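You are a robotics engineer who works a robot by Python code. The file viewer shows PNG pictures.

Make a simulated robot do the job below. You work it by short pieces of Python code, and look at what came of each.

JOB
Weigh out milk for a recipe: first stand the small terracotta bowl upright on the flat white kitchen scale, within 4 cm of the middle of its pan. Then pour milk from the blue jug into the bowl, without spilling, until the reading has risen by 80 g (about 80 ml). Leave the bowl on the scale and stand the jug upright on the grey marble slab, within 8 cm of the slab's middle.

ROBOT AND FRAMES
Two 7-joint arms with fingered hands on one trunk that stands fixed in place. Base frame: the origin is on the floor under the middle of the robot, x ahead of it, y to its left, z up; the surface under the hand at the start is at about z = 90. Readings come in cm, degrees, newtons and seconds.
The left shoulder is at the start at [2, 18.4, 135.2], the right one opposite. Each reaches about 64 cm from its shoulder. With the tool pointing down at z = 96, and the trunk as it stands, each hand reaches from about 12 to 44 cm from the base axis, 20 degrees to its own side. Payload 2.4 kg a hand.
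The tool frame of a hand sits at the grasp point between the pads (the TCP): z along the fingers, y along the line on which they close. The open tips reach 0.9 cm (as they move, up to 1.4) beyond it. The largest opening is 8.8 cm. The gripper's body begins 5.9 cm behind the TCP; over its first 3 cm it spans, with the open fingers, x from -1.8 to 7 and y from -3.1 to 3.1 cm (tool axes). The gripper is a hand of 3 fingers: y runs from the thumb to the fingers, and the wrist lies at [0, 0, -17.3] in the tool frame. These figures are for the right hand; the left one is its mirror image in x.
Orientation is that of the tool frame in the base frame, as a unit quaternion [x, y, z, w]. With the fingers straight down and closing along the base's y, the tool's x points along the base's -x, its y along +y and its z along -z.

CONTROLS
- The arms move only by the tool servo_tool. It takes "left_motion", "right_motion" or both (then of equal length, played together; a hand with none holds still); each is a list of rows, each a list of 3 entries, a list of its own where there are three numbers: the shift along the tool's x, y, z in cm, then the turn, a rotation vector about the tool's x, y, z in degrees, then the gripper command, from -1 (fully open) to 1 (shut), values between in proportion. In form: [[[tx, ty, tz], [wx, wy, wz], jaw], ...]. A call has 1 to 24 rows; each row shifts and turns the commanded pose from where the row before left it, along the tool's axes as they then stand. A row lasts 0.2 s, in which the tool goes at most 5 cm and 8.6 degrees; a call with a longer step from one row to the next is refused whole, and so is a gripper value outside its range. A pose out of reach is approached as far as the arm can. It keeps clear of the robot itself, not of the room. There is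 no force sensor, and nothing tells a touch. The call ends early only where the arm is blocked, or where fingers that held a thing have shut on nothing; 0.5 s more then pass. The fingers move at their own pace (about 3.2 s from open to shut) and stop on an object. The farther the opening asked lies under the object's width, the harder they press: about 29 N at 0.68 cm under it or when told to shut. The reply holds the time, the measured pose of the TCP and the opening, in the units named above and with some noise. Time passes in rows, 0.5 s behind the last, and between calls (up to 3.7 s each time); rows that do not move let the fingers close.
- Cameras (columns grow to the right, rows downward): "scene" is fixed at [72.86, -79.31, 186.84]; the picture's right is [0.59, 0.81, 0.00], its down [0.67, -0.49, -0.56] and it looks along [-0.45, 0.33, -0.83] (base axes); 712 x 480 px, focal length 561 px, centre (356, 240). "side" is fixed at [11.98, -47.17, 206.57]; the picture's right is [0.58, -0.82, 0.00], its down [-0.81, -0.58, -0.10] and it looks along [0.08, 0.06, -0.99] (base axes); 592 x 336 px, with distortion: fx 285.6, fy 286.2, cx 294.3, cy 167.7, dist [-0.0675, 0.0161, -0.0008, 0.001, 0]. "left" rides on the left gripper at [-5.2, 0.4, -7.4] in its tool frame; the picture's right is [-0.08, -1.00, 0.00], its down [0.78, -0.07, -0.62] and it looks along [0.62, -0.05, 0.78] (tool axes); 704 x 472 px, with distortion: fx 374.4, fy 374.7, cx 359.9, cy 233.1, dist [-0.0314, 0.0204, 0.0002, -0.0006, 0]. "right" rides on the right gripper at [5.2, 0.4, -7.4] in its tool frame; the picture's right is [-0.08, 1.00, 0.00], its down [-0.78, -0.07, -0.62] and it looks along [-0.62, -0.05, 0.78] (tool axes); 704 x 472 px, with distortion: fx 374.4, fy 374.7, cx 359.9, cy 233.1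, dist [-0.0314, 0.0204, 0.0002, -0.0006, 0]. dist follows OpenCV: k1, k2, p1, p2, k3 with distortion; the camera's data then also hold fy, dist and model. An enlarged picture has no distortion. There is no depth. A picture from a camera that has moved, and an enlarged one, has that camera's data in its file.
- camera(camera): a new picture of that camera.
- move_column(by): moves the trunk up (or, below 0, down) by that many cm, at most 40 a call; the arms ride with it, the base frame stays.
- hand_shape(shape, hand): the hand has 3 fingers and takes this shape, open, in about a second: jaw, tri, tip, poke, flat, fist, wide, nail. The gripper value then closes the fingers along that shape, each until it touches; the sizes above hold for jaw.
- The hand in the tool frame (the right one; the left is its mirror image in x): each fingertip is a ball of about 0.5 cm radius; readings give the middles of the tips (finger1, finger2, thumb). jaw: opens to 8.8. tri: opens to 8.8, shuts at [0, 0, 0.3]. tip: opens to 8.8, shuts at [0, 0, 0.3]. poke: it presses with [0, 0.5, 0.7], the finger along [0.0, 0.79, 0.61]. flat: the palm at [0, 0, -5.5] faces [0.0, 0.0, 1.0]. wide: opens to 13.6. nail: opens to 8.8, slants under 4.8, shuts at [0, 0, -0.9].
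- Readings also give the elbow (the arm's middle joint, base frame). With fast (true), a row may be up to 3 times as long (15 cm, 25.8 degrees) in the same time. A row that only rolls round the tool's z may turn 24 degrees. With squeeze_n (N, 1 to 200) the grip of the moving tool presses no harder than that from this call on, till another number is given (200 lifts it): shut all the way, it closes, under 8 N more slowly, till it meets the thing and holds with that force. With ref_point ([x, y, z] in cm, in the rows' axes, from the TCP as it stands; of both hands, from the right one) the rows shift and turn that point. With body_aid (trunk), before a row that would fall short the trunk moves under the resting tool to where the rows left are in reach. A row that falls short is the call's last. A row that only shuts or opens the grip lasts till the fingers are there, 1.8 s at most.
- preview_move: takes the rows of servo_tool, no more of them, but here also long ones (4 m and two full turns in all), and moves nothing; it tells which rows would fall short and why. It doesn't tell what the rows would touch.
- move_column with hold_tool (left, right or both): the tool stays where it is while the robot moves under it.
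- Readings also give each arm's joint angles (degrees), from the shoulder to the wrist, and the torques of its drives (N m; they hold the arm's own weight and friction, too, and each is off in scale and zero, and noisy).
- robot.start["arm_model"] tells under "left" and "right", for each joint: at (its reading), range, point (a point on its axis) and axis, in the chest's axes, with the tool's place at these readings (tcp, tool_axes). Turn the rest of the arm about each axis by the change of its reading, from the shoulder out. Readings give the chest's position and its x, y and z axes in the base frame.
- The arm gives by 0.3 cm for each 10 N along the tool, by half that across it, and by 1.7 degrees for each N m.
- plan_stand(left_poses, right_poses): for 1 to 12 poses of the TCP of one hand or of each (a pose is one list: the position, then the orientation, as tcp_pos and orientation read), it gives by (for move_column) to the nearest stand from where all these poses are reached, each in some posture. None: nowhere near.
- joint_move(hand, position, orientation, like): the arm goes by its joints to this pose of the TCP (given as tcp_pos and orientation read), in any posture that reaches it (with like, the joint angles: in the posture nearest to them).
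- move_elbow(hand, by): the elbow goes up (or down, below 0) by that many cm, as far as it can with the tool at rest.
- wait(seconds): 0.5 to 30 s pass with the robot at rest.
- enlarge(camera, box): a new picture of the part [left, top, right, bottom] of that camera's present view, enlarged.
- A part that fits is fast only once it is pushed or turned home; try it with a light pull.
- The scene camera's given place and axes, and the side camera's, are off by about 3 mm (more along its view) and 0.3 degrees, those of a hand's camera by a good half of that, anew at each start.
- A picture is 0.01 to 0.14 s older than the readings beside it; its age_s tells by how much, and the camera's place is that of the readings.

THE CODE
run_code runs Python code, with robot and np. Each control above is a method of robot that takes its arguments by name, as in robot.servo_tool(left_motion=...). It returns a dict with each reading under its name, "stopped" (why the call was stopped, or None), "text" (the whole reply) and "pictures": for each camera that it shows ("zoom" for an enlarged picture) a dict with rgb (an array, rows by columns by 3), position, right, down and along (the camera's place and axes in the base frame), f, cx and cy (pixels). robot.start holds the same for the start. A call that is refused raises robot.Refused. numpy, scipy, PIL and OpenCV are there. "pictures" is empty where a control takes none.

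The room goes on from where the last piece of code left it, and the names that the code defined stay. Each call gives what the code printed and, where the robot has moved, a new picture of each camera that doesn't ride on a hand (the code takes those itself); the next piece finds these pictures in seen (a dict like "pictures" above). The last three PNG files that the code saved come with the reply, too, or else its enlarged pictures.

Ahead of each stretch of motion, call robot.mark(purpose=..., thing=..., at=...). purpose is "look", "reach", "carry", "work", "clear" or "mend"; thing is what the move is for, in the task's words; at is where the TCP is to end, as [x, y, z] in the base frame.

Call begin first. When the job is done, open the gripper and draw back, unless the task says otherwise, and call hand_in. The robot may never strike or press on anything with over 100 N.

Request:
begin()

```text
The code runs in /workdir/runs/start0.
time: 0.0
left_tcp_pos: [27.31, -3.86, 125.08]
left_orientation: [-0.001, 1.0, 0.0, 0.001]
left_finger_gap: 8.77
left_shape: jaw
left_fingertips: [[-0.87, 4.91, 0.25], [0.73, 4.93, 0.27], [0.03, -4.96, 0.32]]
left_joint angles: [119.5, 3.9, 75.8, 96.6, 118.7, 76.3, -4.5]
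left_joint torques: [6.88, 0.86, 2.2, -1.0, 0.03, 0.0, -0.04]
left_elbow: [23.21, 17.64, 146.64]
right_tcp_pos: [21.85, -27.39, 120.56]
right_orientation: [0.0, 1.0, 0.0, 0.0]
right_finger_gap: 8.8
right_shape: jaw
right_fingertips: [[0.78, 4.89, 0.44], [-0.76, 4.91, 0.31], [0.05, -4.95, 0.32]]
right_joint angles: [169.5, 27.2, -15.2, 136.7, -45.0, -33.1, -71.6]
right_joint torques: [3.07, -3.07, 0.75, -1.25, 0.02, 0.03, -0.03]
right_elbow: [8.11, -30.22, 155.37]
trunk travel left (down, up): [-56.6, 26.4]
chest position: [-0.01, 0.01, 135.08]
chest axes: [[1.0, 0.0, -0.0002], [0.0, 1.0, 0.0001], [0.0002, -0.0001, 1.0]]
at 0 s; pictures: scene, side
```

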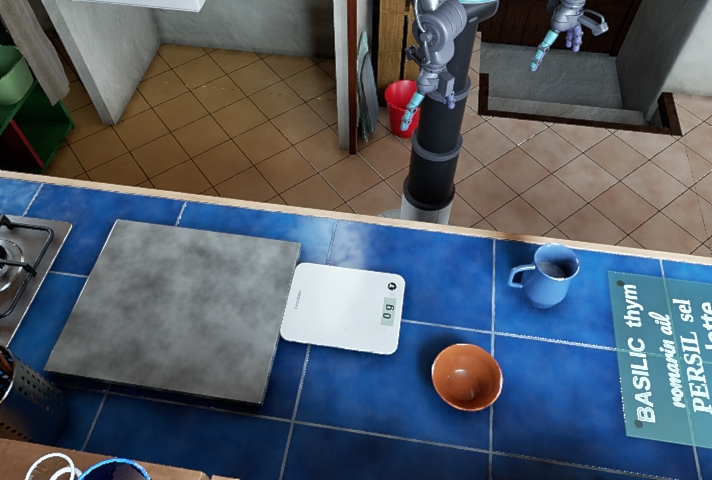

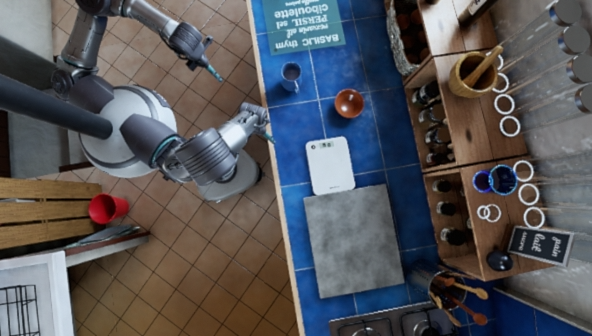

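```python
import json
print(robot.start.keys())
print(robot.start["arm_model"])
for k,v in robot.start["pictures"].items():
    print(k,{a:b for a,b in v.items() if a!='rgb'})
from PIL import Image
def save(rgb,name): Image.fromarray(np.asarray(rgb).astype(np.uint8)).save(name)
Z={}
for n,c,b in [('sj','scene',[480,220,620,330]),('sb','scene',[400,320,540,430]),('ss','scene',[270,250,420,370])]:
    r=robot.enlarge(camera=c,box=b); Z[n]=r['pictures']['zoom']; save(Z[n]['rgb'],n+'.png')
    print({a:b for a,b in Z[n].items() if a!='rgb'},Z[n]['rgb'].shape)
```

```text
dict_keys(['stopped', 'text', 'time', 'left_tcp_pos', 'left_orientation', 'left_finger_gap', 'left_shape', 'left_fingertips', 'left_joint angles', 'left_joint torques', 'left_elbow', 'right_tcp_pos', 'right_orientation', 'right_finger_gap', 'right_shape', 'right_fingertips', 'right_joint angles', 'right_joint torques', 'right_elbow', 'trunk travel left (down, up)', 'chest position', 'chest axes', 'pictures', 'arm_model'])
{'left': {'at': [119.48, 3.92, 75.81, 96.59, 118.65, 76.34, -4.5], 'range': [[-66.0, 170.0], [-23.0, 147.0], [-147.0, 147.0], [2.0, 144.0], [-164.0, 164.0], [-115.0, 115.0], [-172.0, 172.0]], 'point': [[1.97, 12.33, 0.02], [1.97, 18.45, 0.02], [8.2, 18.94, 3.55], [23.21, 17.55, 11.3], [26.07, 10.59, 10.85], [27.24, -3.95, 7.31], [27.25, -3.95, 1.81]], 'axis': [[0.0, -1.0, 0.0001], [-0.4923, 0.0001, 0.8704], [-0.8684, -0.0685, -0.4911], [0.4626, 0.2445, -0.8521], [-0.0776, 0.9687, 0.2358], [0.9968, 0.0796, 0.0013], [-0.0013, 0.0002, 1.0]], 'slides': [False, False, False, False, False, False, False], 'tcp': [27.26, -3.95, -10.0], 'tool_axes': [[-1.0, -0.0012, -0.0013], [-0.0012, 1.0, -0.0002], [0.0013, -0.0002, -1.0]]}, 'right': {'at': [169.49, 27.18, -15.18, 136.7, -44.96, -33.07, -71.56],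 'range': [[-66.0, 170.0], [-23.0, 147.0], [-147.0, 147.0], [2.0, 144.0], [-164.0, 164.0], [-115.0, 115.0], [-172.0, 172.0]], 'point': [[1.97, -12.3, 0.02], [1.97, -18.42, 0.03], [3.13, -21.7, 6.3], [8.28, -29.95, 20.18], [14.0, -30.0, 15.27], [21.77, -27.41, 2.69], [21.77, -27.41, -2.81]], 'axis': [[0.0, -1.0, 0.0001], [0.9833, 0.0, -0.1822], [0.1621, -0.4568, 0.8747], [0.3378, 0.8585, 0.3857], [0.5179, 0.1726, -0.8378], [0.3163, -0.9487, 0.0], [0.0003, 0.0, -1.0]], 'slides': [False, False, False, False, False, False, False], 'tcp': [21.78, -27.41, -14.62], 'tool_axes': [[-1.0, 0.0, -0.0003], [0.0, 1.0, 0.0], [0.0003, 0.0, -1.0]]}}
scene {'position': array([ 72.86, -79.31, 186.84]), 'right': array([0.5908, 0.8068, 0.    ]), 'down': array([ 0.6666, -0.4881, -0.5634]), 'along': array([-0.4546,  0.3329, -0.8262]), 'f': 561.2, 'cx': 356.0, 'cy': 240.0, 'age_s': 0.085}
right {'position': array([ 16.63, -26.97, 128.12]), 'right': array([8.470e-02, 9.964e-01, 7.000e-04]), 'down': array([ 0.7806, -0.0668,  0.6215]), 'along': array([ 0.6193, -0.052 , -0.7834]), 'f': 374.4, 'cx': 359.9, 'cy': 233.1, 'fy': 374.7, 'dist': array([-0.0314,  0.0204,  0.0002, -0.0006,  0.    ]), 'model': 'radial', 'age_s': 0.101}
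left {'position': array([ 32.53,  -3.51, 132.49]), 'right': array([ 0.0862, -0.9963,  0.0015]), 'down': array([-0.7818, -0.0668,  0.62  ]), 'along': array([-0.6176, -0.0546, -0.7846]), 'f': 374.4, 'cx': 359.9, 'cy': 233.1, 'fy': 374.7, 'dist': array([-0.0314,  0.0204,  0.0002, -0.0006,  0.    ]), 'model': 'radial', 'age_s': 0.089}
side {'position': array([ 11.98, -47.17, 206.57]), 'right': array([ 0.5793, -0.8151,  0.    ]), 'down': array([-0.8109, -0.5762, -0.1025]), 'along': array([ 0.0836,  0.0594, -0.9947]), 'f': 285.6, 'cx': 294.3, 'cy': 167.7, 'fy': 286.2, 'dist': array([-0.0675,  0.0161, -0.0008,  0.001 ,  0.    ]), 'model': 'radial', 'age_s': 0.086}
{'position': array([ 72.86, -79.31, 186.84]), 'right': array([0.5908, 0.8068, 0.    ]), 'down': array([ 0.6666, -0.4881, -0.5634]), 'along': array([-0.4546,  0.3329, -0.8262]), 'f': 2448.8, 'cx': -490.5, 'cy': 87.3, 'age_s': 0.085} (480, 712, 3)
{'position': array([ 72.86, -79.31, 186.84]), 'right': array([0.5908, 0.8068, 0.    ]), 'down': array([ 0.6666, -0.4881, -0.5634]), 'along': array([-0.4546,  0.3329, -0.8262]), 'f': 2448.8, 'cx': -141.5, 'cy': -349.1, 'age_s': 0.085} (480, 712, 3)
{'position': array([ 72.86, -79.31, 186.84]), 'right': array([0.5908, 0.8068, 0.    ]), 'down': array([ 0.6666, -0.4881, -0.5634]), 'along': array([-0.4546,  0.3329, -0.8262]), 'f': 2244.7, 'cx': 400.0, 'cy': -40.0, 'age_s': 0.085} (480, 712, 3)
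at 0 s; pictures: sj.png, sb.png, ss.png
```

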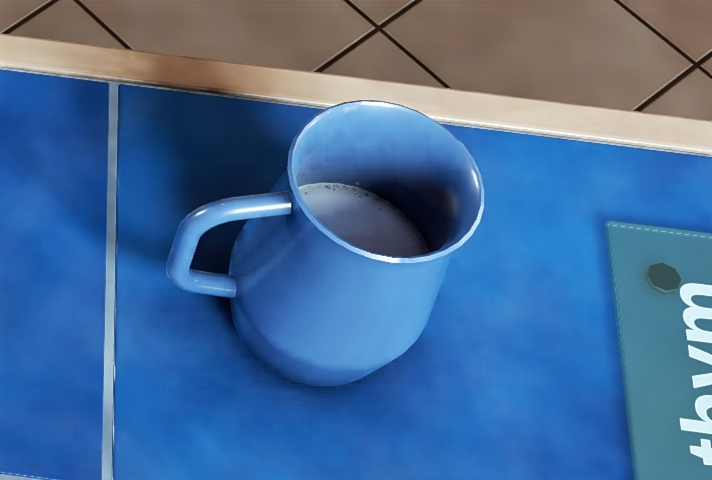

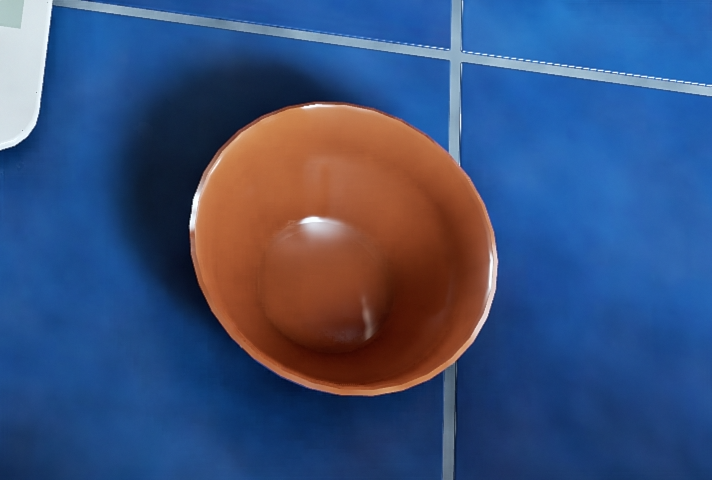

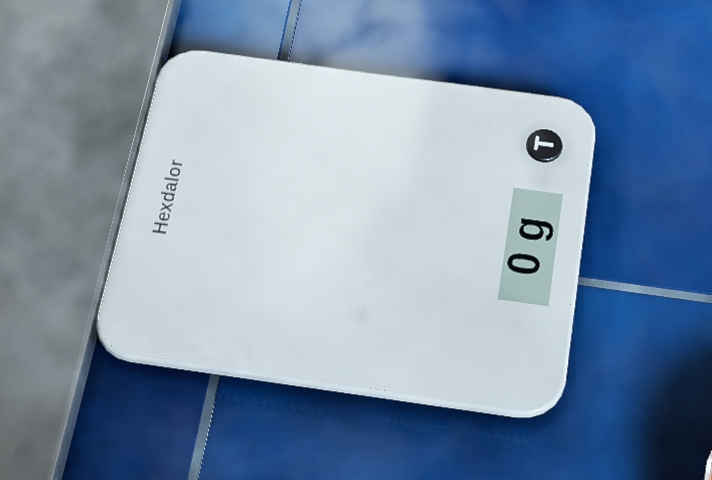

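```python
for n,c,b in [('dj','side',[260,52,325,102]),('db','side',[318,80,380,128]),('ds','side',[290,125,380,205])]:
    r=robot.enlarge(camera=c,box=b); Z[n]=r['pictures']['zoom']; save(Z[n]['rgb'],n+'.png')
    print({a:b for a,b in Z[n].items() if a!='rgb'},Z[n]['rgb'].shape)
```

```text
{'position': array([ 11.98, -47.17, 206.57]), 'right': array([ 0.5793, -0.8151,  0.    ]), 'down': array([-0.8109, -0.5762, -0.1025]), 'along': array([ 0.0836,  0.0594, -0.9947]), 'f': 1872.8, 'cx': 308.0, 'cy': 765.6, 'age_s': 0.086} (335, 592, 3)
{'position': array([ 11.98, -47.17, 206.57]), 'right': array([ 0.5793, -0.8151,  0.    ]), 'down': array([-0.8109, -0.5762, -0.1025]), 'along': array([ 0.0836,  0.0594, -0.9947]), 'f': 1957.3, 'cx': -82.2, 'cy': 606.3, 'age_s': 0.086} (335, 592, 3)
{'position': array([ 11.98, -47.17, 206.57]), 'right': array([ 0.5793, -0.8151,  0.    ]), 'down': array([-0.8109, -0.5762, -0.1025]), 'along': array([ 0.0836,  0.0594, -0.9947]), 'f': 1189.0, 'cx': 125.3, 'cy': 178.2, 'age_s': 0.086} (335, 592, 3)
at 0 s; pictures: dj.png, db.png, ds.png
```

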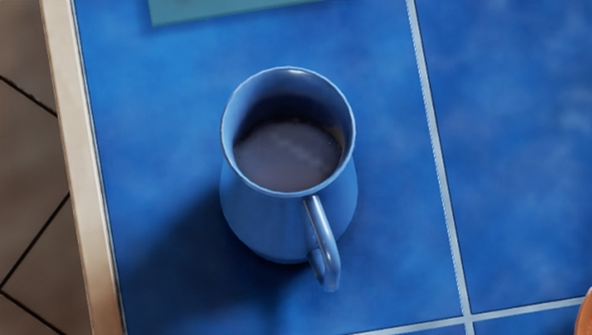

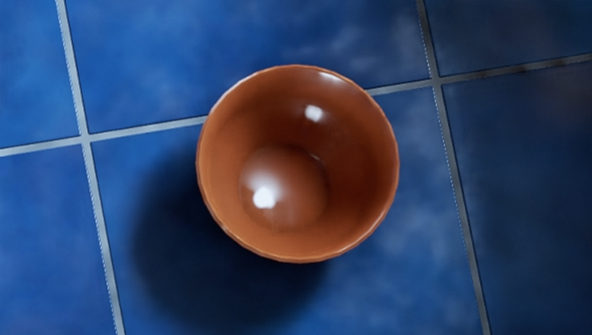

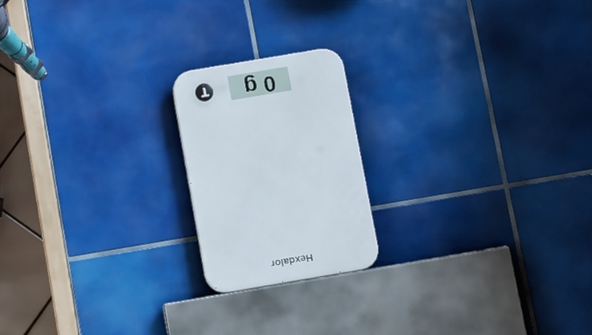

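```python
save(robot.start['pictures']['left']['rgb'],'l0.png');save(robot.start['pictures']['right']['rgb'],'r0.png')
r=robot.enlarge(camera='side',box=[230,30,490,320]); Z['dw']=r['pictures']['zoom']; save(Z['dw']['rgb'],'dw.png')
```

```text
at 0 s; pictures: l0.png, r0.png, dw.png
```

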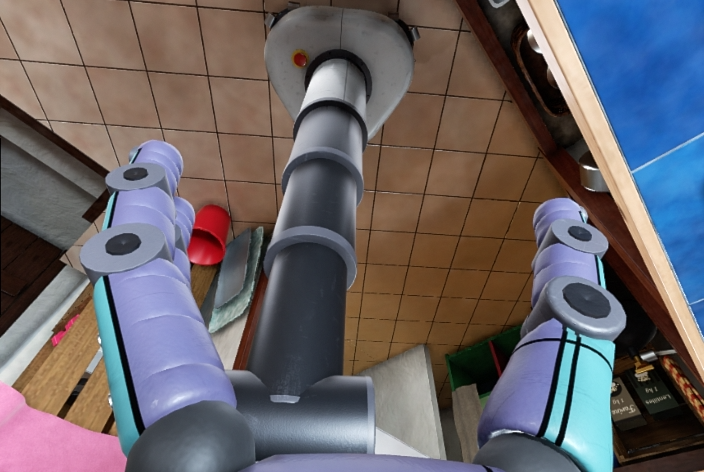

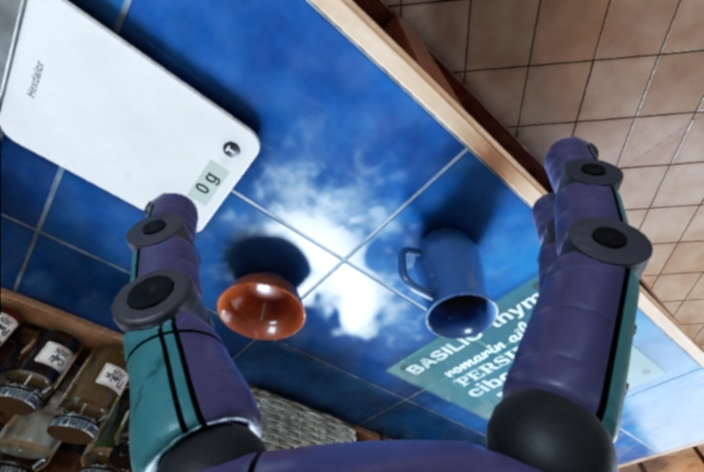

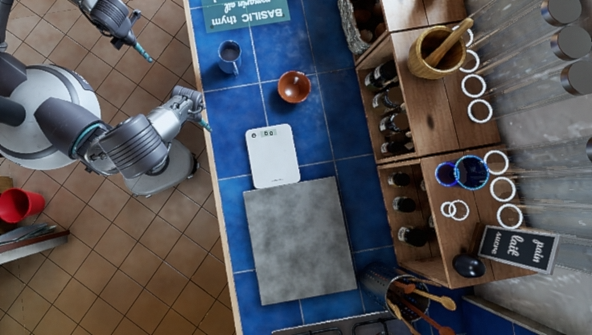

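```python
import cv2
from scipy.spatial.transform import Rotation as Rot
from scipy.optimize import least_squares
def ray(p,u,v):
    if 'dist' in p and p.get('dist') is not None:
        K=np.array([[p['f'],0,p['cx']],[0,p.get('fy',p['f']),p['cy']],[0,0,1]])
        x,y=cv2.undistortPoints(np.array([[[u,v]]],float),K,np.array(p['dist']))[0,0]
    else: x=(u-p['cx'])/p['f'];y=(v-p['cy'])/p['f']
    d=x*np.array(p['right'])+y*np.array(p['down'])+np.array(p['along'])
    return np.array(p['position'],float),d/np.linalg.norm(d)
def onz(p,u,v,z):
    o,d=ray(p,u,v);return o+d*(z-o[2])/d[2]
def proj(p,X):
    X=np.atleast_2d(X)-p['position']
    c=np.stack([X@p['right'],X@p['down'],X@p['along']],1)
    if 'dist' in p and p.get('dist') is not None:
        K=np.array([[p['f'],0,p['cx']],[0,p.get('fy',p['f']),p['cy']],[0,0,1]])
        return cv2.projectPoints(c,np.zeros(3),np.zeros(3),K,np.array(p['dist']))[0][:,0]
    return np.stack([p['f']*c[:,0]/c[:,2]+p['cx'],p['f']*c[:,1]/c[:,2]+p['cy']],1)
def tri(*obs):
    A=np.zeros((3,3));b=np.zeros(3);rs=[]
    for p,u,v in obs:
        o,d=ray(p,u,v);M=np.eye(3)-np.outer(d,d);A+=M;b+=M@o;rs.append((o,M))
    X=np.linalg.solve(A,b);return X.round(2),[round(float(np.linalg.norm(M@(X-o))),2) for o,M in rs]
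for n,c,b in [('rj','right',[370,215,530,350]),('rb','right',[200,250,330,350])]:
    r=robot.enlarge(camera=c,box=b); Z[n]=r['pictures']['zoom']; save(Z[n]['rgb'],n+'.png')
S=robot.start['pictures']
print('tile cross',tri((Z['sb'],456,56),(Z['db'],85,139)),tri((Z['sb'],456,56),(Z['db'],85,139),(S['right'],345,260)))
print('T',tri((Z['ss'],544,145),(Z['ds'],204,92)),tri((Z['ss'],544,145),(Z['ds'],204,92),(S['right'],232,149)))
```

```text
tile cross (array([ 51.56, -31.69,  89.18]), [0.08, 0.08]) (array([ 51.56, -31.88,  89.61]), [0.14, 0.2, 0.13])
T (array([ 33.15, -41.59,  91.12]), [0.07, 0.07]) (array([ 33.14, -41.77,  91.48]), [0.21, 0.13, 0.23])
at 0 s; pictures: rj.png, rb.png
```

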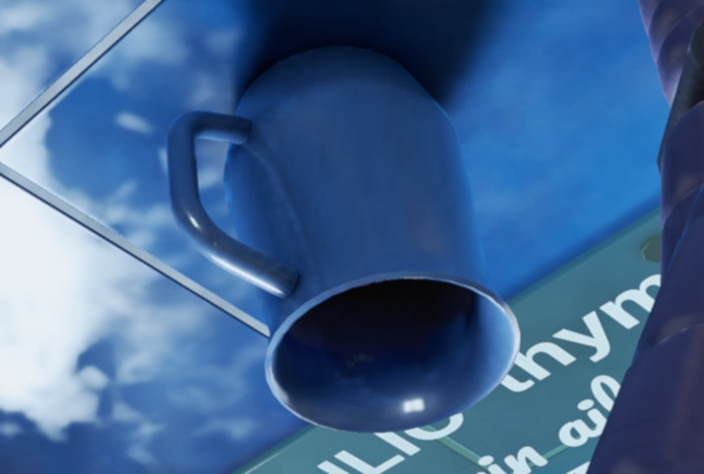

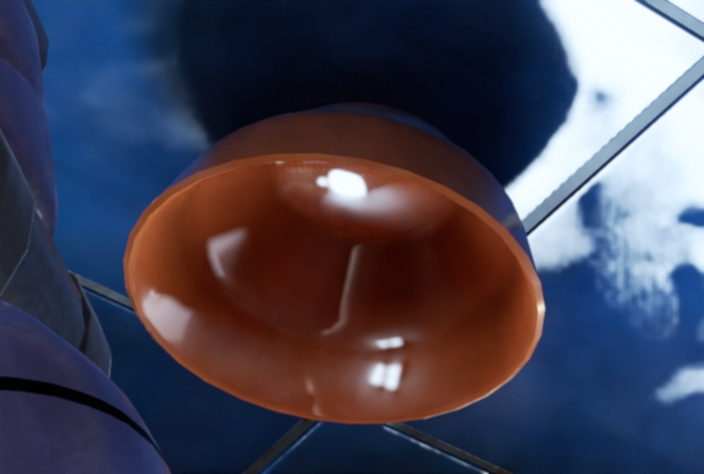

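```python
def fitcircle(obs,x0):
    def res(x):
        out=[]
        for p,pts in obs:
            for u,v in pts:
                q=onz(p,u,v,x[2]);out.append(np.hypot(q[0]-x[0],q[1]-x[1])-x[3])
        return out
    s=least_squares(res,x0);return s.x.round(2),np.round(s.fun,2)
bowl_obs=[(Z['sb'],[(320,102),(191,230),(497,262),(360,395),(240,130),(440,146),(230,337),(455,362)]),
 (Z['db'],[(296,65),(196,165),(399,170),(300,263),(225,93),(370,94),(226,234),(370,234)]),
 (Z['rb'],[(124,262),(544,310),(290,154),(380,423),(200,372),(440,185)])]
print('bowl',fitcircle(bowl_obs,[52,-40,95,5.5]))
jug_obs=[(Z['sj'],[(365,100),(288,168),(485,200),(400,263),(310,118),(455,138),(320,228)]),
(Z['dj'],[(287,66),(220,130),(355,130),(288,196),(240,85),(335,85),(240,177),(335,177)]),
(Z['rj'],[(400,273),(265,365),(520,340),(385,433),(300,302),(480,288)])]
print('jug',fitcircle(jug_obs,[50,-20,100,4]))
for z in (89.2,89.6,90):
    print(z,onz(S['scene'],492,333,z),onz(S['side'],318,99,z),onz(S['right'],345,260,z))
print('handle top root',tri((Z['sj'],291,203),(Z['dj'],311,198),(Z['rj'],291,283)))
print('handle low root',tri((Z['sj'],236,286),(Z['rj'],248,130)))
print('handle low corner',tri((Z['sj'],180,277),(Z['rj'],183,128),(Z['dj'],329,283)))
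print('handle up corner',tri((Z['sj'],190,226),(Z['rj'],187,215)))
# scale corners
sc=[(165,46),(600,100),(561,421),(88,357)];sd=[(207,295),(171,74),(340,46),(381,267)]
for a,b in zip(sc,sd): print('scale',tri((Z['ss'],*a),(Z['ds'],*b)),onz(Z['ss'],*a,91.5).round(2))
sl=[(117,220),(301,244),(262,404),(45,369)];sm=[(319,298),(303,196),(386,184),(404,281)]
for a,b in zip(sl,sm): print('slab',tri((S['scene'],*a),(S['side'],*b)))
r=robot.enlarge(camera='scene',box=[20,200,330,420]); Z['sl']=r['pictures']['zoom']; save(Z['sl']['rgb'],'sl.png')
r=robot.enlarge(camera='side',box=[285,170,425,310]); Z['dl']=r['pictures']['zoom']; save(Z['dl']['rgb'],'dl.png')
r=robot.enlarge(camera='right',box=[0,0,300,240]); Z['rs']=r['pictures']['zoom']; save(Z['rs']['rgb'],'rs.png')
```

```text
bowl (array([ 55.83, -43.59,  94.79,   5.98]), array([-0.11, -0.23,  0.15,  0.03, -0.18,  0.03, -0.05,  0.17, -0.1 ,
        0.16, -0.16,  0.14,  0.05, -0.11,  0.25, -0.05,  0.27, -0.2 ,
        0.03,  0.02,  0.04, -0.14]))
jug (array([ 50.75, -18.35, 101.23,   3.97]), array([-0.09, -0.04,  0.08,  0.09, -0.07, -0.09, -0.03, -0.03,  0.15,
       -0.18,  0.04,  0.08, -0.16,  0.13, -0.1 , -0.09,  0.12, -0.01,
        0.15,  0.21, -0.15]))
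89.2 [ 51.52189701 -31.79073993  89.2       ] [ 51.56595412 -31.3962409   89.2       ] [ 52.02945248 -32.05101913  89.2       ]
89.6 [ 51.60931242 -31.98541121  89.6       ] [ 51.43104417 -31.44999828  89.6       ] [ 51.66563488 -31.998799    89.6       ]
90 [ 51.69672784 -32.18008249  90.        ] [ 51.29613421 -31.50375566  90.        ] [ 51.30181728 -31.94657886  90.        ]
handle top root (array([ 48.78, -21.36,  99.62]), [0.11, 0.14, 0.09])
handle low root (array([ 48.5 , -21.84,  92.6 ]), [0.09, 0.09])
handle low corner (array([ 46.96, -24.18,  93.85]), [0.12, 0.19, 0.22])
handle up corner (array([ 46.8 , -24.65,  98.3 ]), [0.03, 0.03])
scale (array([ 17.06, -53.26,  90.52]), [0.06, 0.06]) [ 17.65 -53.47  91.5 ]
scale (array([ 32.77, -37.85,  91.16]), [0.14, 0.14]) [ 32.97 -37.87  91.5 ]
scale (array([ 44.78, -49.85,  90.96]), [0.13, 0.13]) [ 44.99 -49.9   91.5 ]
scale (array([ 29.16, -65.45,  90.4 ]), [0.16, 0.16]) [ 29.73 -65.47  91.5 ]
slab (array([-15.02, -78.44,  89.75]), [0.07, 0.07])
slab (array([ 14.25, -50.05,  90.76]), [0.33, 0.33])
slab (array([ 38.01, -74.26,  91.  ]), [0.32, 0.32])
slab (array([  10.06, -101.92,   91.39]), [0.0, 0.0])
at 0 s; pictures: sl.png, dl.png, rs.png
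```

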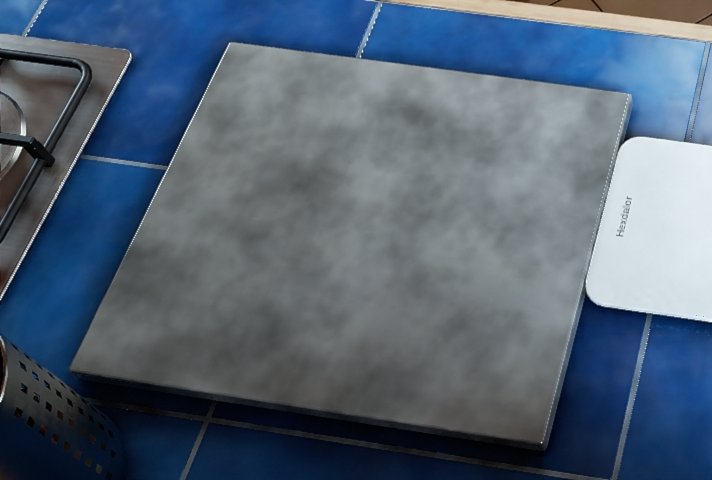

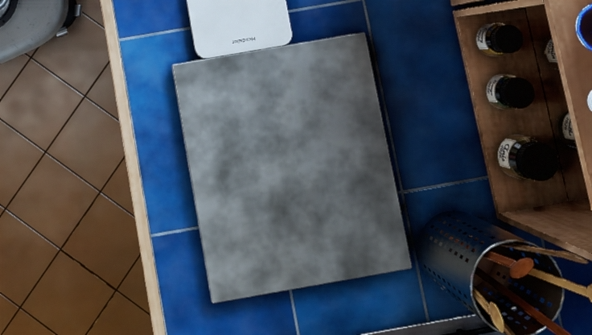

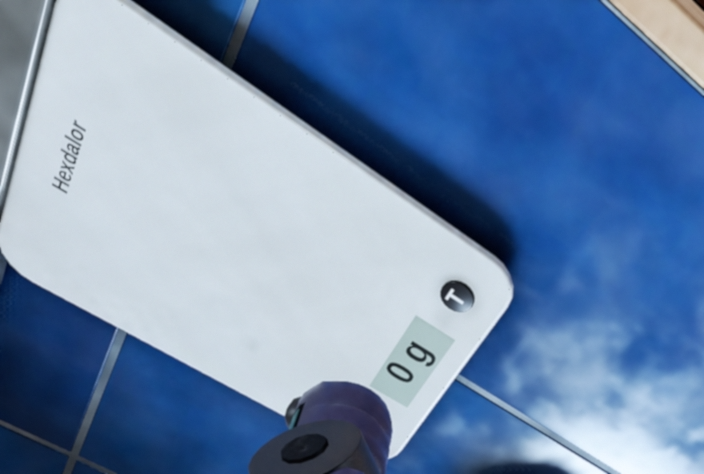

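```python
pts={
'tile':[('sb',456,56),('db',85,139),('right',345,260)],
'T':[('ss',544,145),('ds',204,92),('rs',457,296)],
'd1':[('ss',514,188),('ds',231,100),('rs',417,316)],
'd2':[('ss',563,194),('ds',227.5,76),('rs',454,339)],
'd3':[('ss',549,306),('ds',287.5,66.5),('rs',409,406)],
'd4':[('ss',498,299),('ds',291.5,90),('rs',371,384)],
's1':[('sl',229,42),('dl',212,303)],
's2':[('sl',630,94),('dl',173,64)],
's3':[('sl',545,446),('dl',364,33)],
's4':[('sl',70,371),('dl',411,268)],
'h':[('sj',291,203),('dj',311,198),('rj',291,283)],
}
ALL=dict(Z);ALL.update(S)
def camname(n): return {'s':'scene','d':'side','r':'right'}[n[0]] if n not in('side',) else 'side'
def adj(p,d):
    q=dict(p);R=Rot.from_rotvec(np.radians(d[3:])).as_matrix()
    q['position']=p['position']+d[:3]
    for k in('right','down','along'):q[k]=R@p[k]
    return q
names=list(pts)
X0=[tri(*[(ALL[n],u,v) for n,u,v in pts[k]])[0] for k in names]
ci={'scene':0,'side':1,'right':2}
bn=['sb','db','rb'];jn=['sj','dj','rj']
def res(x):
    D=x[:18].reshape(3,6);P=x[26:].reshape(-1,3);out=[]
    out+=list((D/np.array([[.3]*6,[.3]*6,[.2]*6])).ravel())
    C={n:adj(ALL[n],D[ci[camname(n)]]) for n in ALL if n!='left'}
    for k,X in zip(names,P):
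        for n,u,v in pts[k]:
            o,d=ray(C[n],u,v);out+=list(np.cross(X-o,d)/0.06)
    for obs,ns,c in((bowl_obs,bn,x[18:22]),(jug_obs,jn,x[22:26])):
        for (p,pp),n in zip(obs,ns):
            for u,v in pp:
                q=onz(C[n],u,v,c[2]);out.append((np.hypot(*(q[:2]-c[:2]))-c[3])/0.08)
    return out
s=least_squares(res,np.r_[np.zeros(18),55.8,-43.6,94.8,6,50.7,-18.3,101.2,4,np.ravel(X0)])
D=s.x[:18].reshape(3,6);print(D.round(2),s.cost);print(s.x[18:26].round(2))
for k,X in zip(names,s.x[26:].reshape(-1,3)):print(k,X.round(2))
C={n:adj(ALL[n],D[ci[camname(n)]]) for n in ALL if n!='left'}
```

```text
[[-0.17 -0.06  0.27 -0.07  0.23 -0.15]
 [ 0.02 -0.22 -0.22  0.04 -0.02  0.13]
 [ 0.07  0.12 -0.02 -0.2   0.06  0.09]] 18.715694587852052
[ 55.54 -43.6   95.03   5.95  50.45 -18.45 101.46   3.96]
tile [ 51.25 -31.94  89.96]
T [ 32.93 -41.81  92.03]
d1 [ 33.89 -44.4   91.94]
d2 [ 35.55 -42.76  91.96]
d3 [ 39.76 -46.93  91.85]
d4 [ 38.07 -48.6   91.85]
s1 [-14.13 -78.43  92.24]
s2 [ 14.08 -50.58  92.33]
s3 [ 37.68 -74.24  91.63]
s4 [   9.6  -102.14   92.08]
h [ 48.48 -21.45  99.91]
at 0 s; pictures: none, as the robot has not moved
```

```python
J=np.array([50.45,-18.45]);B=np.array([55.54,-43.6])
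mo=[(C['sj'],[(302,186),(330,183),(365,189),(400,212),(427,246)]),(C['dj'],[(287,120),(250,131),(325,131),(340,152)])]
def res(x): return [np.hypot(*(onz(p,u,v,x[0])[:2]-J))-x[1] for p,pp in mo for u,v in pp]
s=least_squares(res,[97,3.5]);print('milk',s.x,np.round(s.fun,2))
print('scale corners',[onz(C['ss'],*a,91.9).round(2) for a in sc],np.mean([onz(C['ss'],*a,91.9) for a in sc],0),np.mean([onz(C['ds'],*a,91.9) for a in sd],0))
def overlay(n,c,prof,name,gain=1.0,p=None):
    p=p or C[n]
    im=np.clip(255*(p['rgb']/255.)**(1/gain),0,255).astype(np.uint8);im=cv2.resize(im,None,fx=2,fy=2,interpolation=cv2.INTER_CUBIC)
    t=np.linspace(0,2*np.pi,90)
    for z,r in prof:
        uv=proj(p,np.stack([c[0]+r*np.cos(t),c[1]+r*np.sin(t),z+0*t],1))*2
        for u,v in uv: cv2.circle(im,(int(round(u)),int(round(v))),1,(255,255,0),-1)
    save(im,name)
prof=[(90.0,3.4),(91.5,4.3),(93,4.35),(95,4.1),(97,3.8),(99,3.55),(101.46,3.96)]
for n in jn: overlay(n,J,prof,'o'+n+'.png',1.5)
for nm,ob in dict(lowroot=[('sj',236,286),('rj',248,130)],lowc=[('sj',180,277),('rj',183,128),('dj',329,283)],upc=[('sj',190,226),('rj',187,215)]).items(): 
    X=tri(*[(C[n],u,v) for n,u,v in ob])[0];d=X[:2]-J;print(nm,X,np.hypot(*d),np.degrees(np.arctan2(d[1],d[0])))
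```

```text
milk [95.58792006  3.5119295 ] [ 0.1   0.02  0.02 -0.1   0.06 -0.1   0.11 -0.02 -0.09]
scale corners [array([ 17.13, -53.5 ,  91.9 ]), array([ 32.53, -37.96,  91.9 ]), array([ 44.53, -50.03,  91.9 ]), array([ 29.2 , -65.53,  91.9 ])] [ 30.84394209 -51.75343071  91.9       ] [ 30.74250552 -51.73346399  91.9       ]
lowroot [ 48.11 -21.9   92.93] 4.168704834837795 -124.14750913974663
lowc [ 46.66 -24.28  94.21] 6.953632144426398 -123.02732181391713
upc [ 46.42 -24.67  98.59] 7.411430361273054 -122.93960435124112
at 0 s; pictures: osj.png, odj.png, orj.png
```

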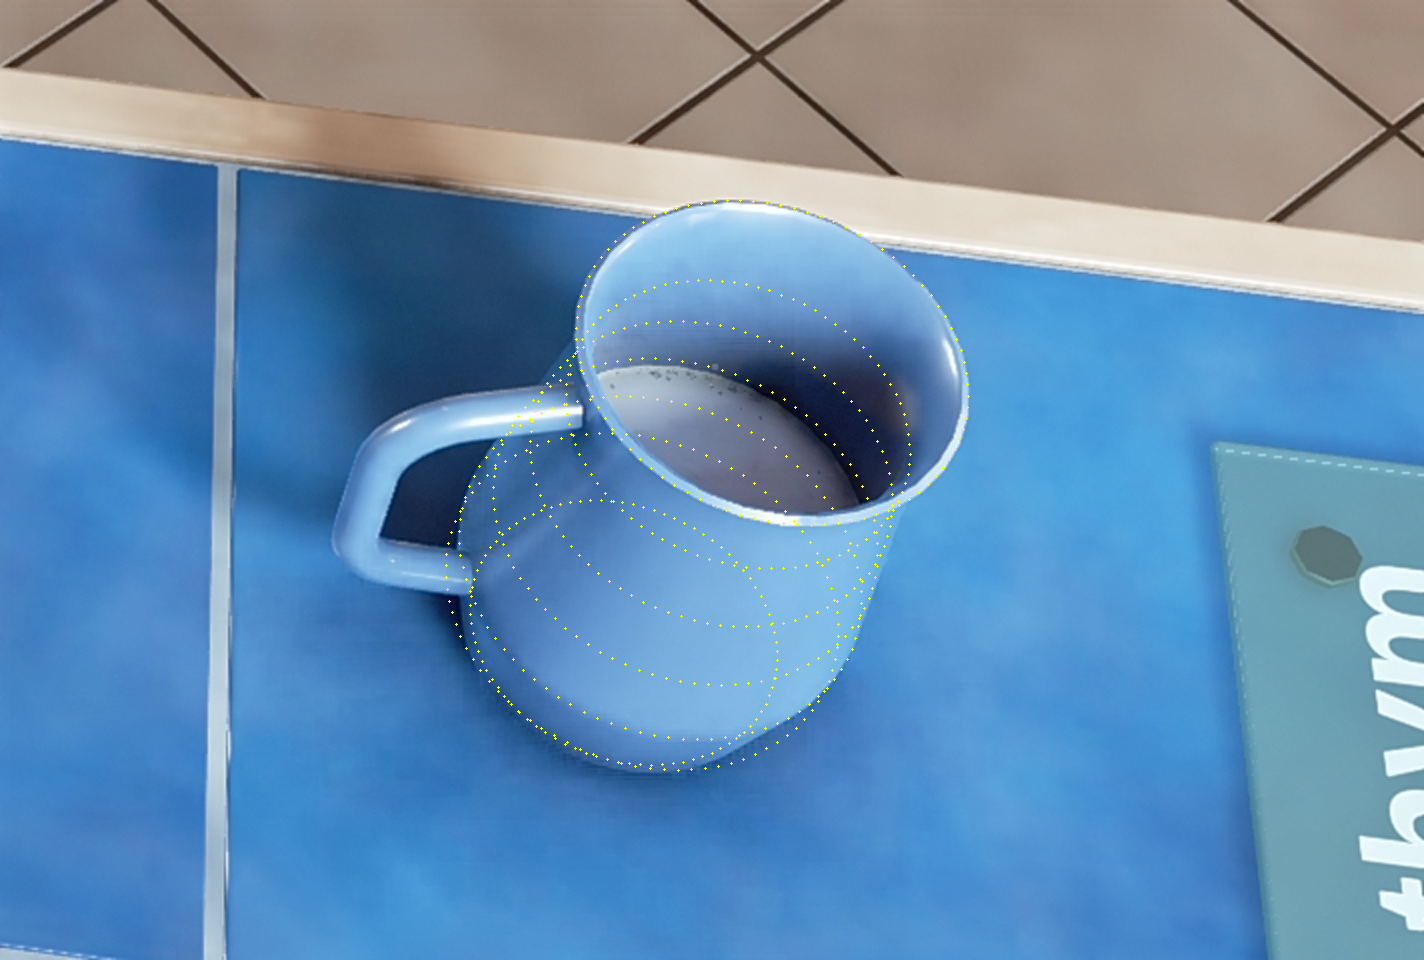

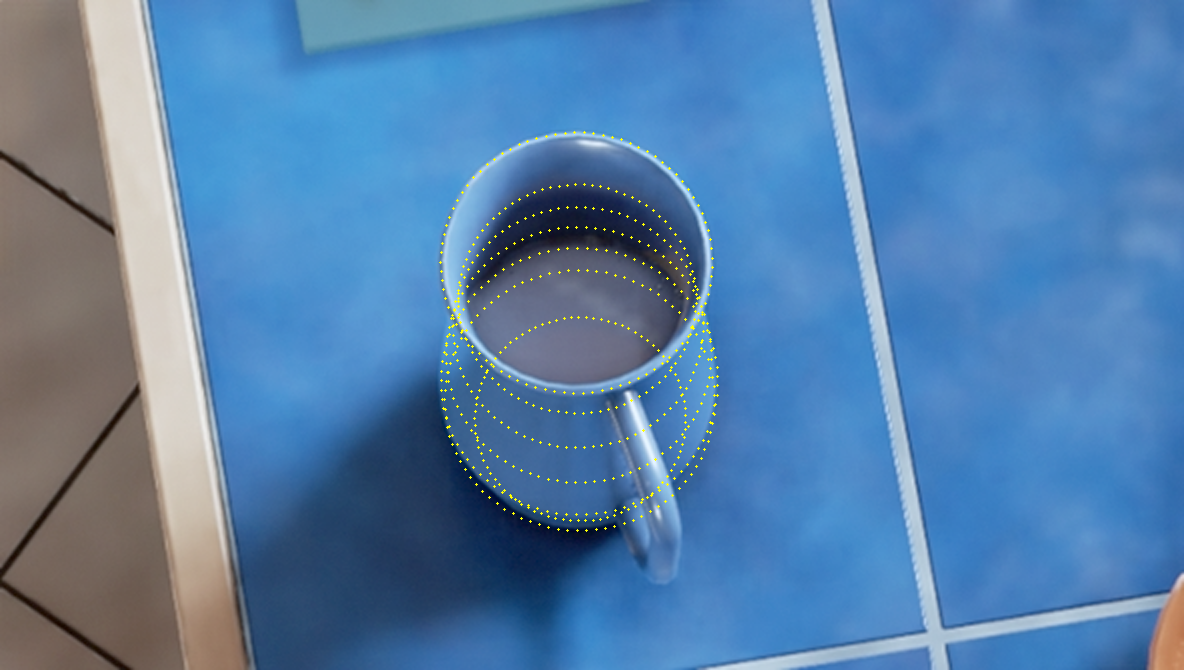

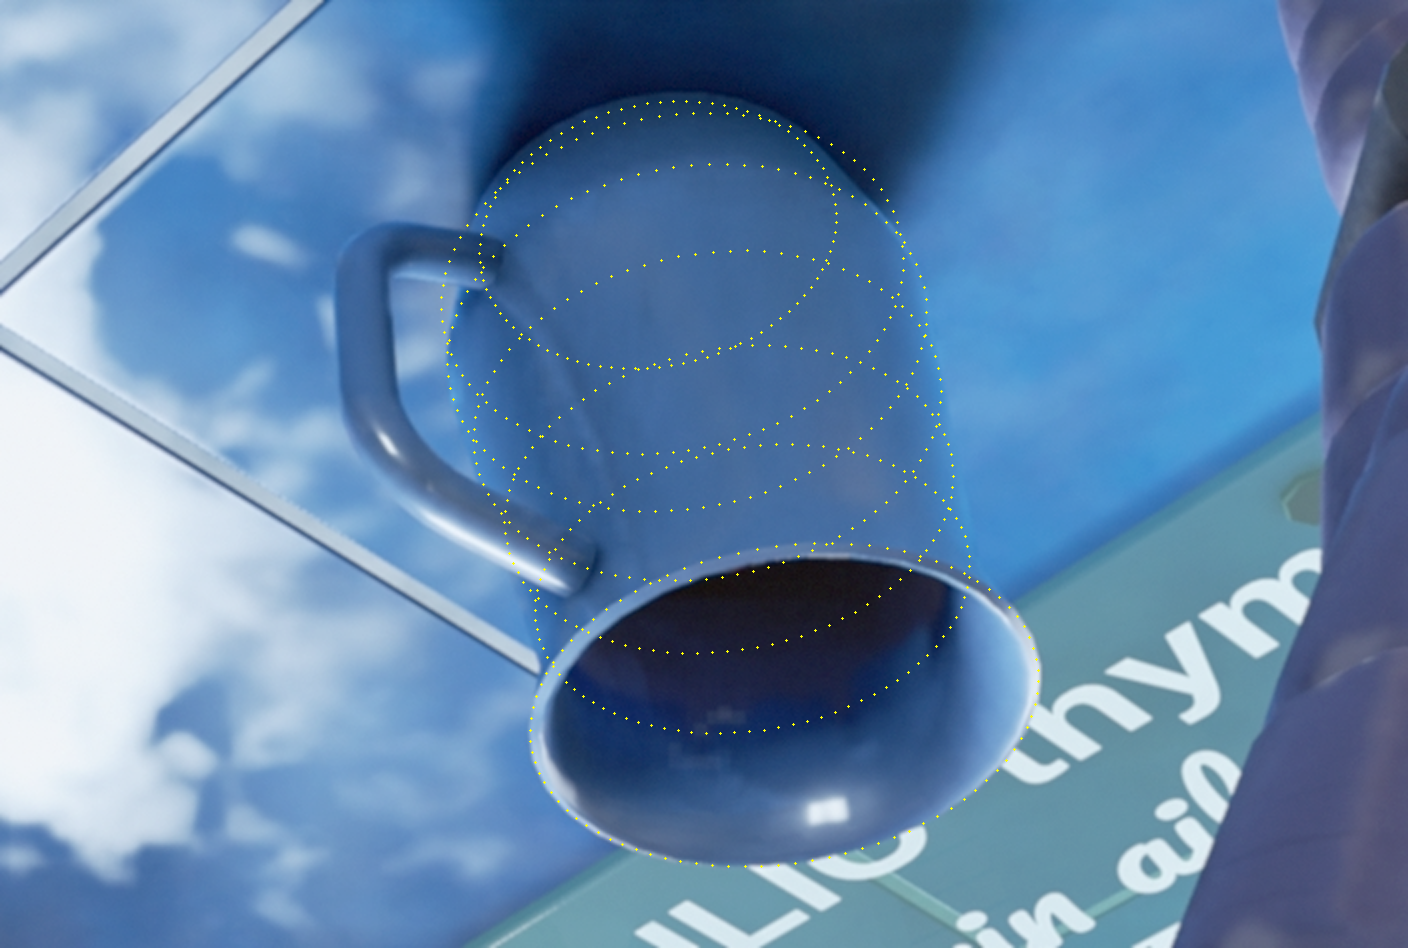

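```python
bprof=[(90,2.8),(92.5,4.95),(95.03,5.95)]
for n in bn: overlay(n,B,bprof,'o'+n+'.png',1.7)
print('edge',[onz(C['scene'],*a,90).round(1) for a in [(380,215),(600,243),(100,183)]])
AM=robot.start['arm_model']
def fk(q,hand='right',cz=135.08):
    m=AM[hand];R=np.eye(3);t=np.zeros(3);P=[]
    for i in range(7):
        p=np.array(m['point'][i]);a=np.array(m['axis'][i]);a=a/np.linalg.norm(a)
        P.append(R@p+t)
        Ri=Rot.from_rotvec(a*np.radians(q[i]-m['at'][i])).as_matrix()
        t=t+R@(p-Ri@p);R=R@Ri
    o=np.array([0,0,cz])
    return R@np.array(m['tcp'])+t+o,R@np.array(m['tool_axes']).T,np.array(P)+o
def ik(p,R,q0,cz,hand='right',w=0.002):
    rg=np.array(AM[hand]['range'])
    def res(q):
        a,b,_=fk(q,hand,cz);return np.r_[a-p,20*Rot.from_matrix(b@R.T).as_rotvec(),w*(q-q0)]
    s=least_squares(res,np.clip(q0,rg[:,0]+.1,rg[:,1]-.1),bounds=(rg[:,0],rg[:,1]));return s.x,np.linalg.norm(s.fun[:6])
def ori(az,pitch,roll):
    # tool z at azimuth az, pitch below horizontal; roll 0: tool x up; roll>0 about tool z (x goes to the right)
    a,p=np.radians([az,pitch]);z=np.array([np.cos(a)*np.cos(p),np.sin(a)*np.cos(p),-np.sin(p)])
    y=np.array([np.sin(a),-np.cos(a),0]);x=np.cross(y,z)
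    return np.stack([x,y,z],1)@Rot.from_rotvec([0,0,np.radians(roll)]).as_matrix()
from scipy.spatial.transform import Slerp
def follow(q,poses,cz,n=8):
    for nm,p,R in poses:
        p0,R0,_=fk(q,'right',cz);sl_=Slerp([0,1],Rot.from_matrix([R0,R]));em=0
        for t in np.linspace(0,1,n+1)[1:]:
            q,e=ik(p0+(np.array(p)-p0)*t,sl_(t).as_matrix(),q,cz);em=max(em,e)
        P=fk(q,'right',cz)[2]
        print(nm,q.round(0),round(e,2),round(em,2),'elb',P[3].round(0),'wr',P[5].round(0))
    return q
q0=np.array(robot.start['right_joint angles'])
def u(az): return np.array([np.cos(np.radians(az)),np.sin(np.radians(az)),0])
for roll in(90,-90):
    print(roll)
    follow(q0,[('bowl',np.r_[B,93.5]-5.2*u(-25),ori(-25,55,roll)),('scale',np.r_[30,-52.5,95.5]-5.2*u(-50),ori(-50,55,roll)),
     ('jug',np.r_[J,96.5],ori(-33,10,0)),('pre',[24,-56,104],ori(-55,10,0)),('pour',[24,-56,104],ori(-55,10,-75)),('un',[24,-56,104],ori(-55,10,0)),('slab',[12,-75,98.5],ori(-78,10,0))],115)
```

```text
edge [array([ 16.7, -32.1,  90. ]), array([49.8,  0.3, 90. ]), array([-28.1, -77.4,  90. ])]
90
bowl [ 100.   37.   29.   44.  -56.  -29. -154.] 0.0 0.0 elb [ 22. -32. 116.] wr [ 42. -37. 108.]
scale [ 132.   20.  -47.  114.  -44.   25. -122.] 0.0 0.0 elb [ 19. -29. 128.] wr [ 20. -41. 110.]
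jug [ 105.  -23.   -7.   80. -118.  -57. -105.] 0.0 9.27 elb [ 24.  -9. 118.] wr [ 36.  -9. 100.]
pre [  34.    5. -102.  119. -164.  -62.   46.] 0.83 0.86 elb [ 16. -23.  96.] wr [ 14. -42. 106.]
pour [  34.    5. -102.  119. -164.  -62.  -28.] 0.83 0.83 elb [ 15. -23.  96.] wr [ 14. -42. 106.]
un [  34.    5. -102.  119. -164.  -62.   47.] 0.83 0.83 elb [ 16. -23.  96.] wr [ 14. -42. 106.]
slab [  32.   41.  -85.   59. -163.  -27.   37.] 0.0 0.0 elb [ 10. -36. 101.] wr [  8. -58. 102.]
-90
bowl [103.  24.  -6.  44.   3. -23.  -2.] 0.0 0.0 elb [ 24. -29. 117.] wr [ 42. -37. 108.]
scale [147.  35. -40. 114.  -0.  15.  -1.] 0.0 0.0 elb [ 14. -33. 130.] wr [ 20. -41. 110.]
jug [98.  7. 34. 80. 31. 82. 51.] 0.0 0.0 elb [ 26. -20. 116.] wr [ 36.  -9. 100.]
pre [156.  46. -51. 119.  -9.  69.  87.] 0.0 0.0 elb [ 10. -37. 128.] wr [ 14. -42. 107.]
pour [125.  26. -54. 119.  -3.  73.  47.] 0.0 0.0 elb [ 20. -31. 125.] wr [ 14. -42. 107.]
un [155.  46. -51. 119.  -9.  69.  87.] 0.0 0.0 elb [ 10. -37. 128.] wr [ 14. -42. 107.]
slab [148.  79. -51.  59.  -6.  39.  87.] 0.0 0.0 elb [  5. -42. 116.] wr [  8. -58. 102.]
at 0 s; pictures: osb.png, odb.png, orb.png
```

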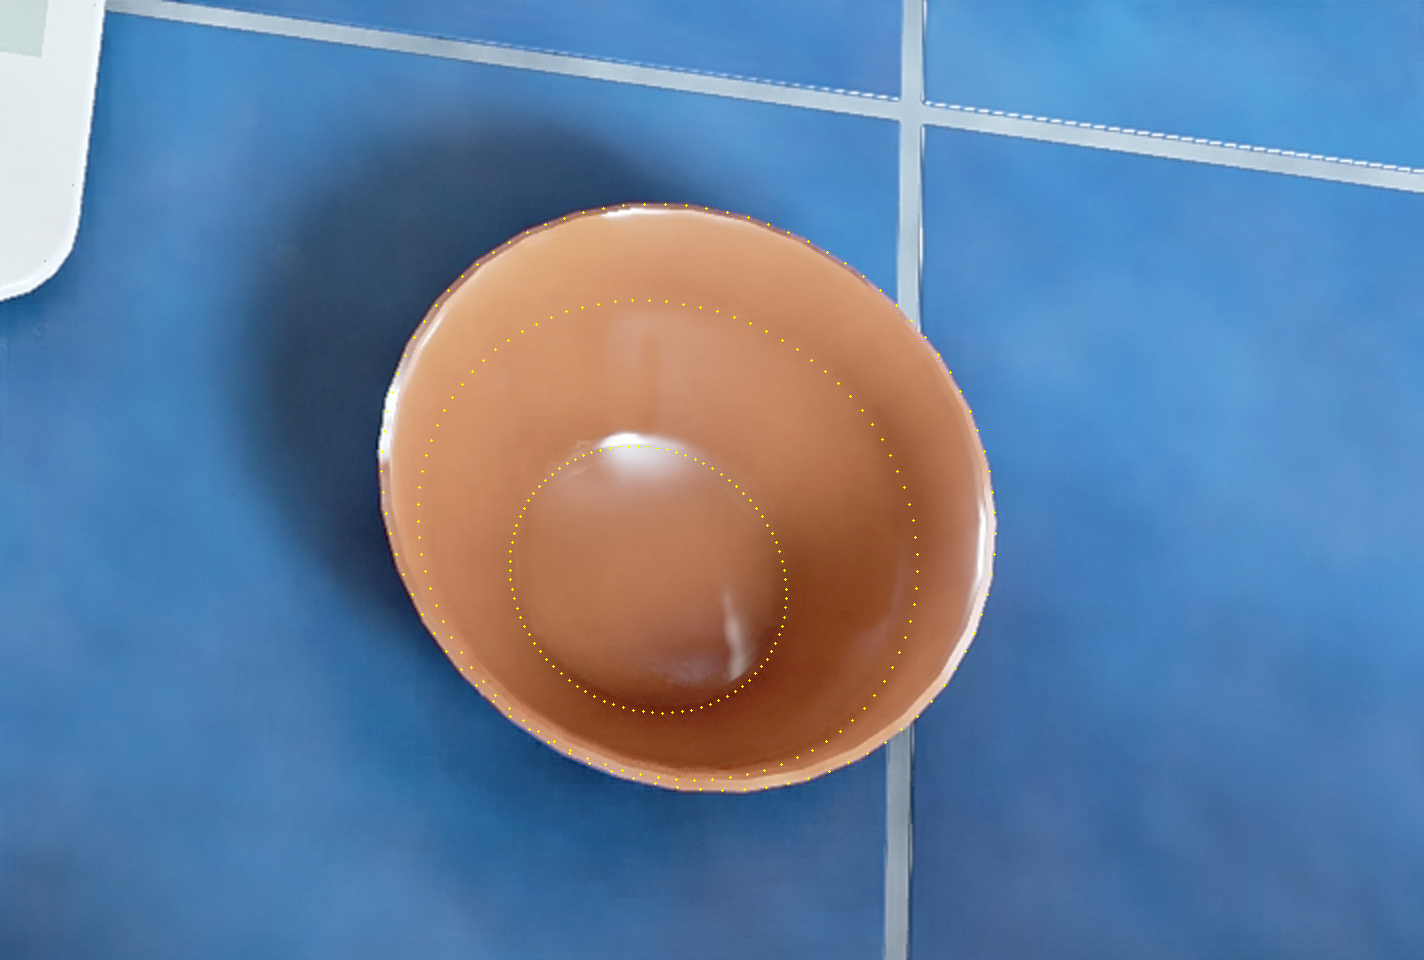

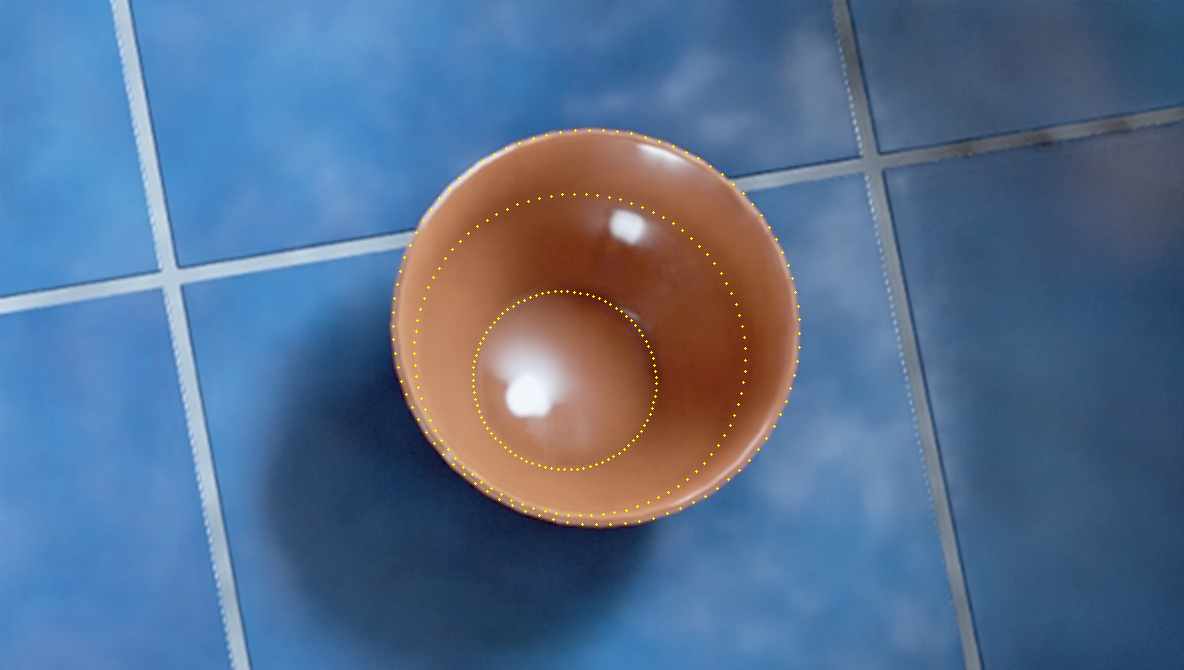

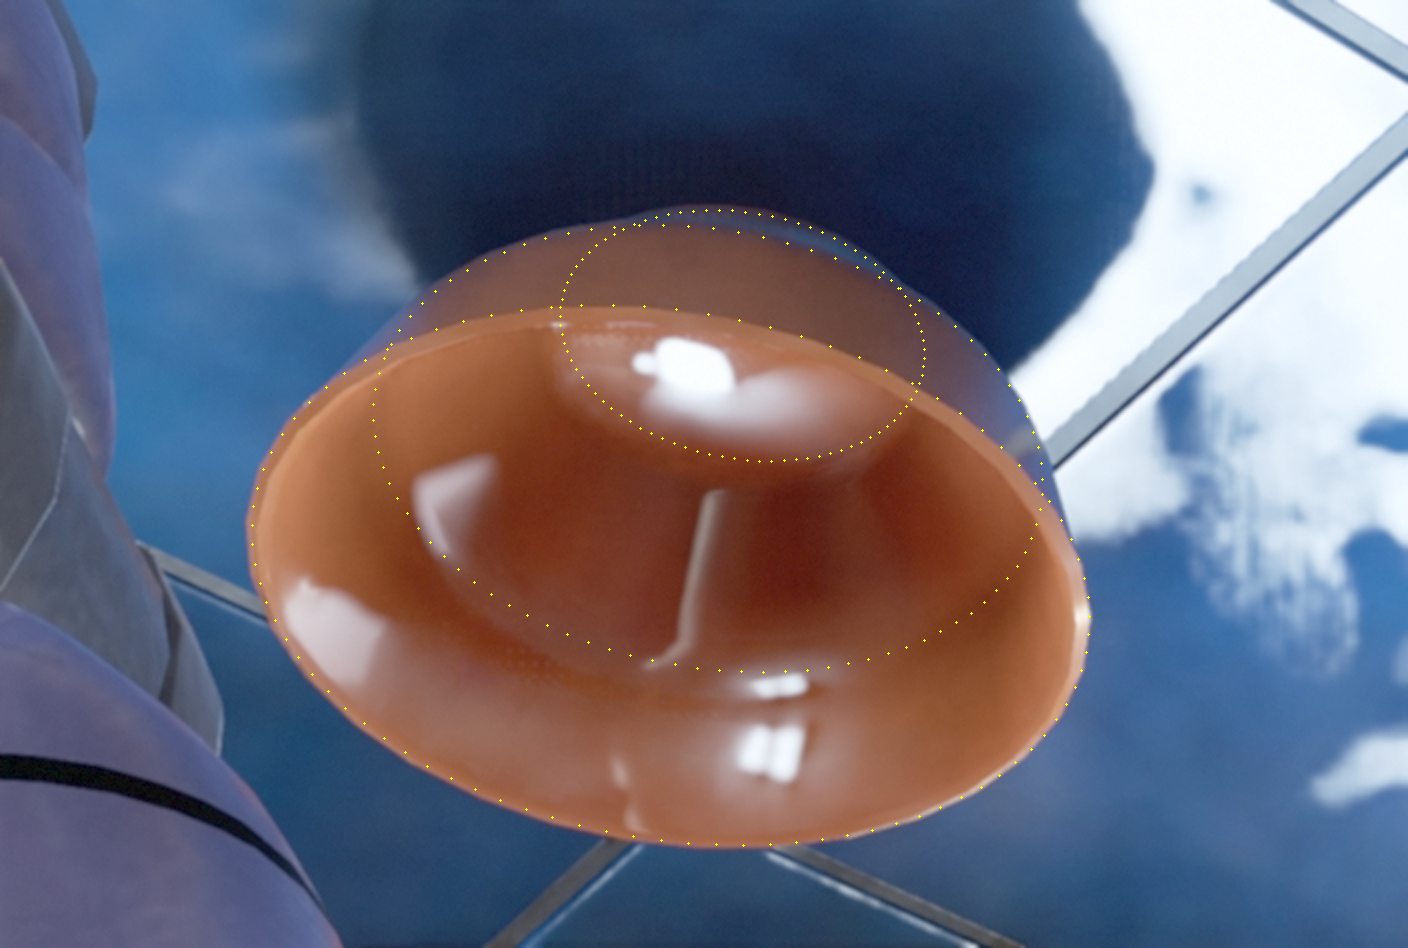

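```python
def pose(p,R): return list(np.round(p,2))+list(Rot.from_matrix(R).as_quat().round(4))
for pitch in (62,60,58,55):
    Rb=ori(-25,pitch,-90);pb=np.r_[B,93.6]-5.24*u(-25)-0.3*Rb[:,2]
    r=robot.plan_stand(right_poses=[pose(pb,Rb),pose(np.r_[J,96.5],ori(-33,10,0)),pose([24,-56,104],ori(-55,10,-75)),pose([11.8,-76.3,98.5],ori(-78,10,0))])
    print(pitch,r['text'])
```

```text
62 by: None
60 by: None
58 by: None
55 by: -30.0
at 0 s; pictures: scene, side
```

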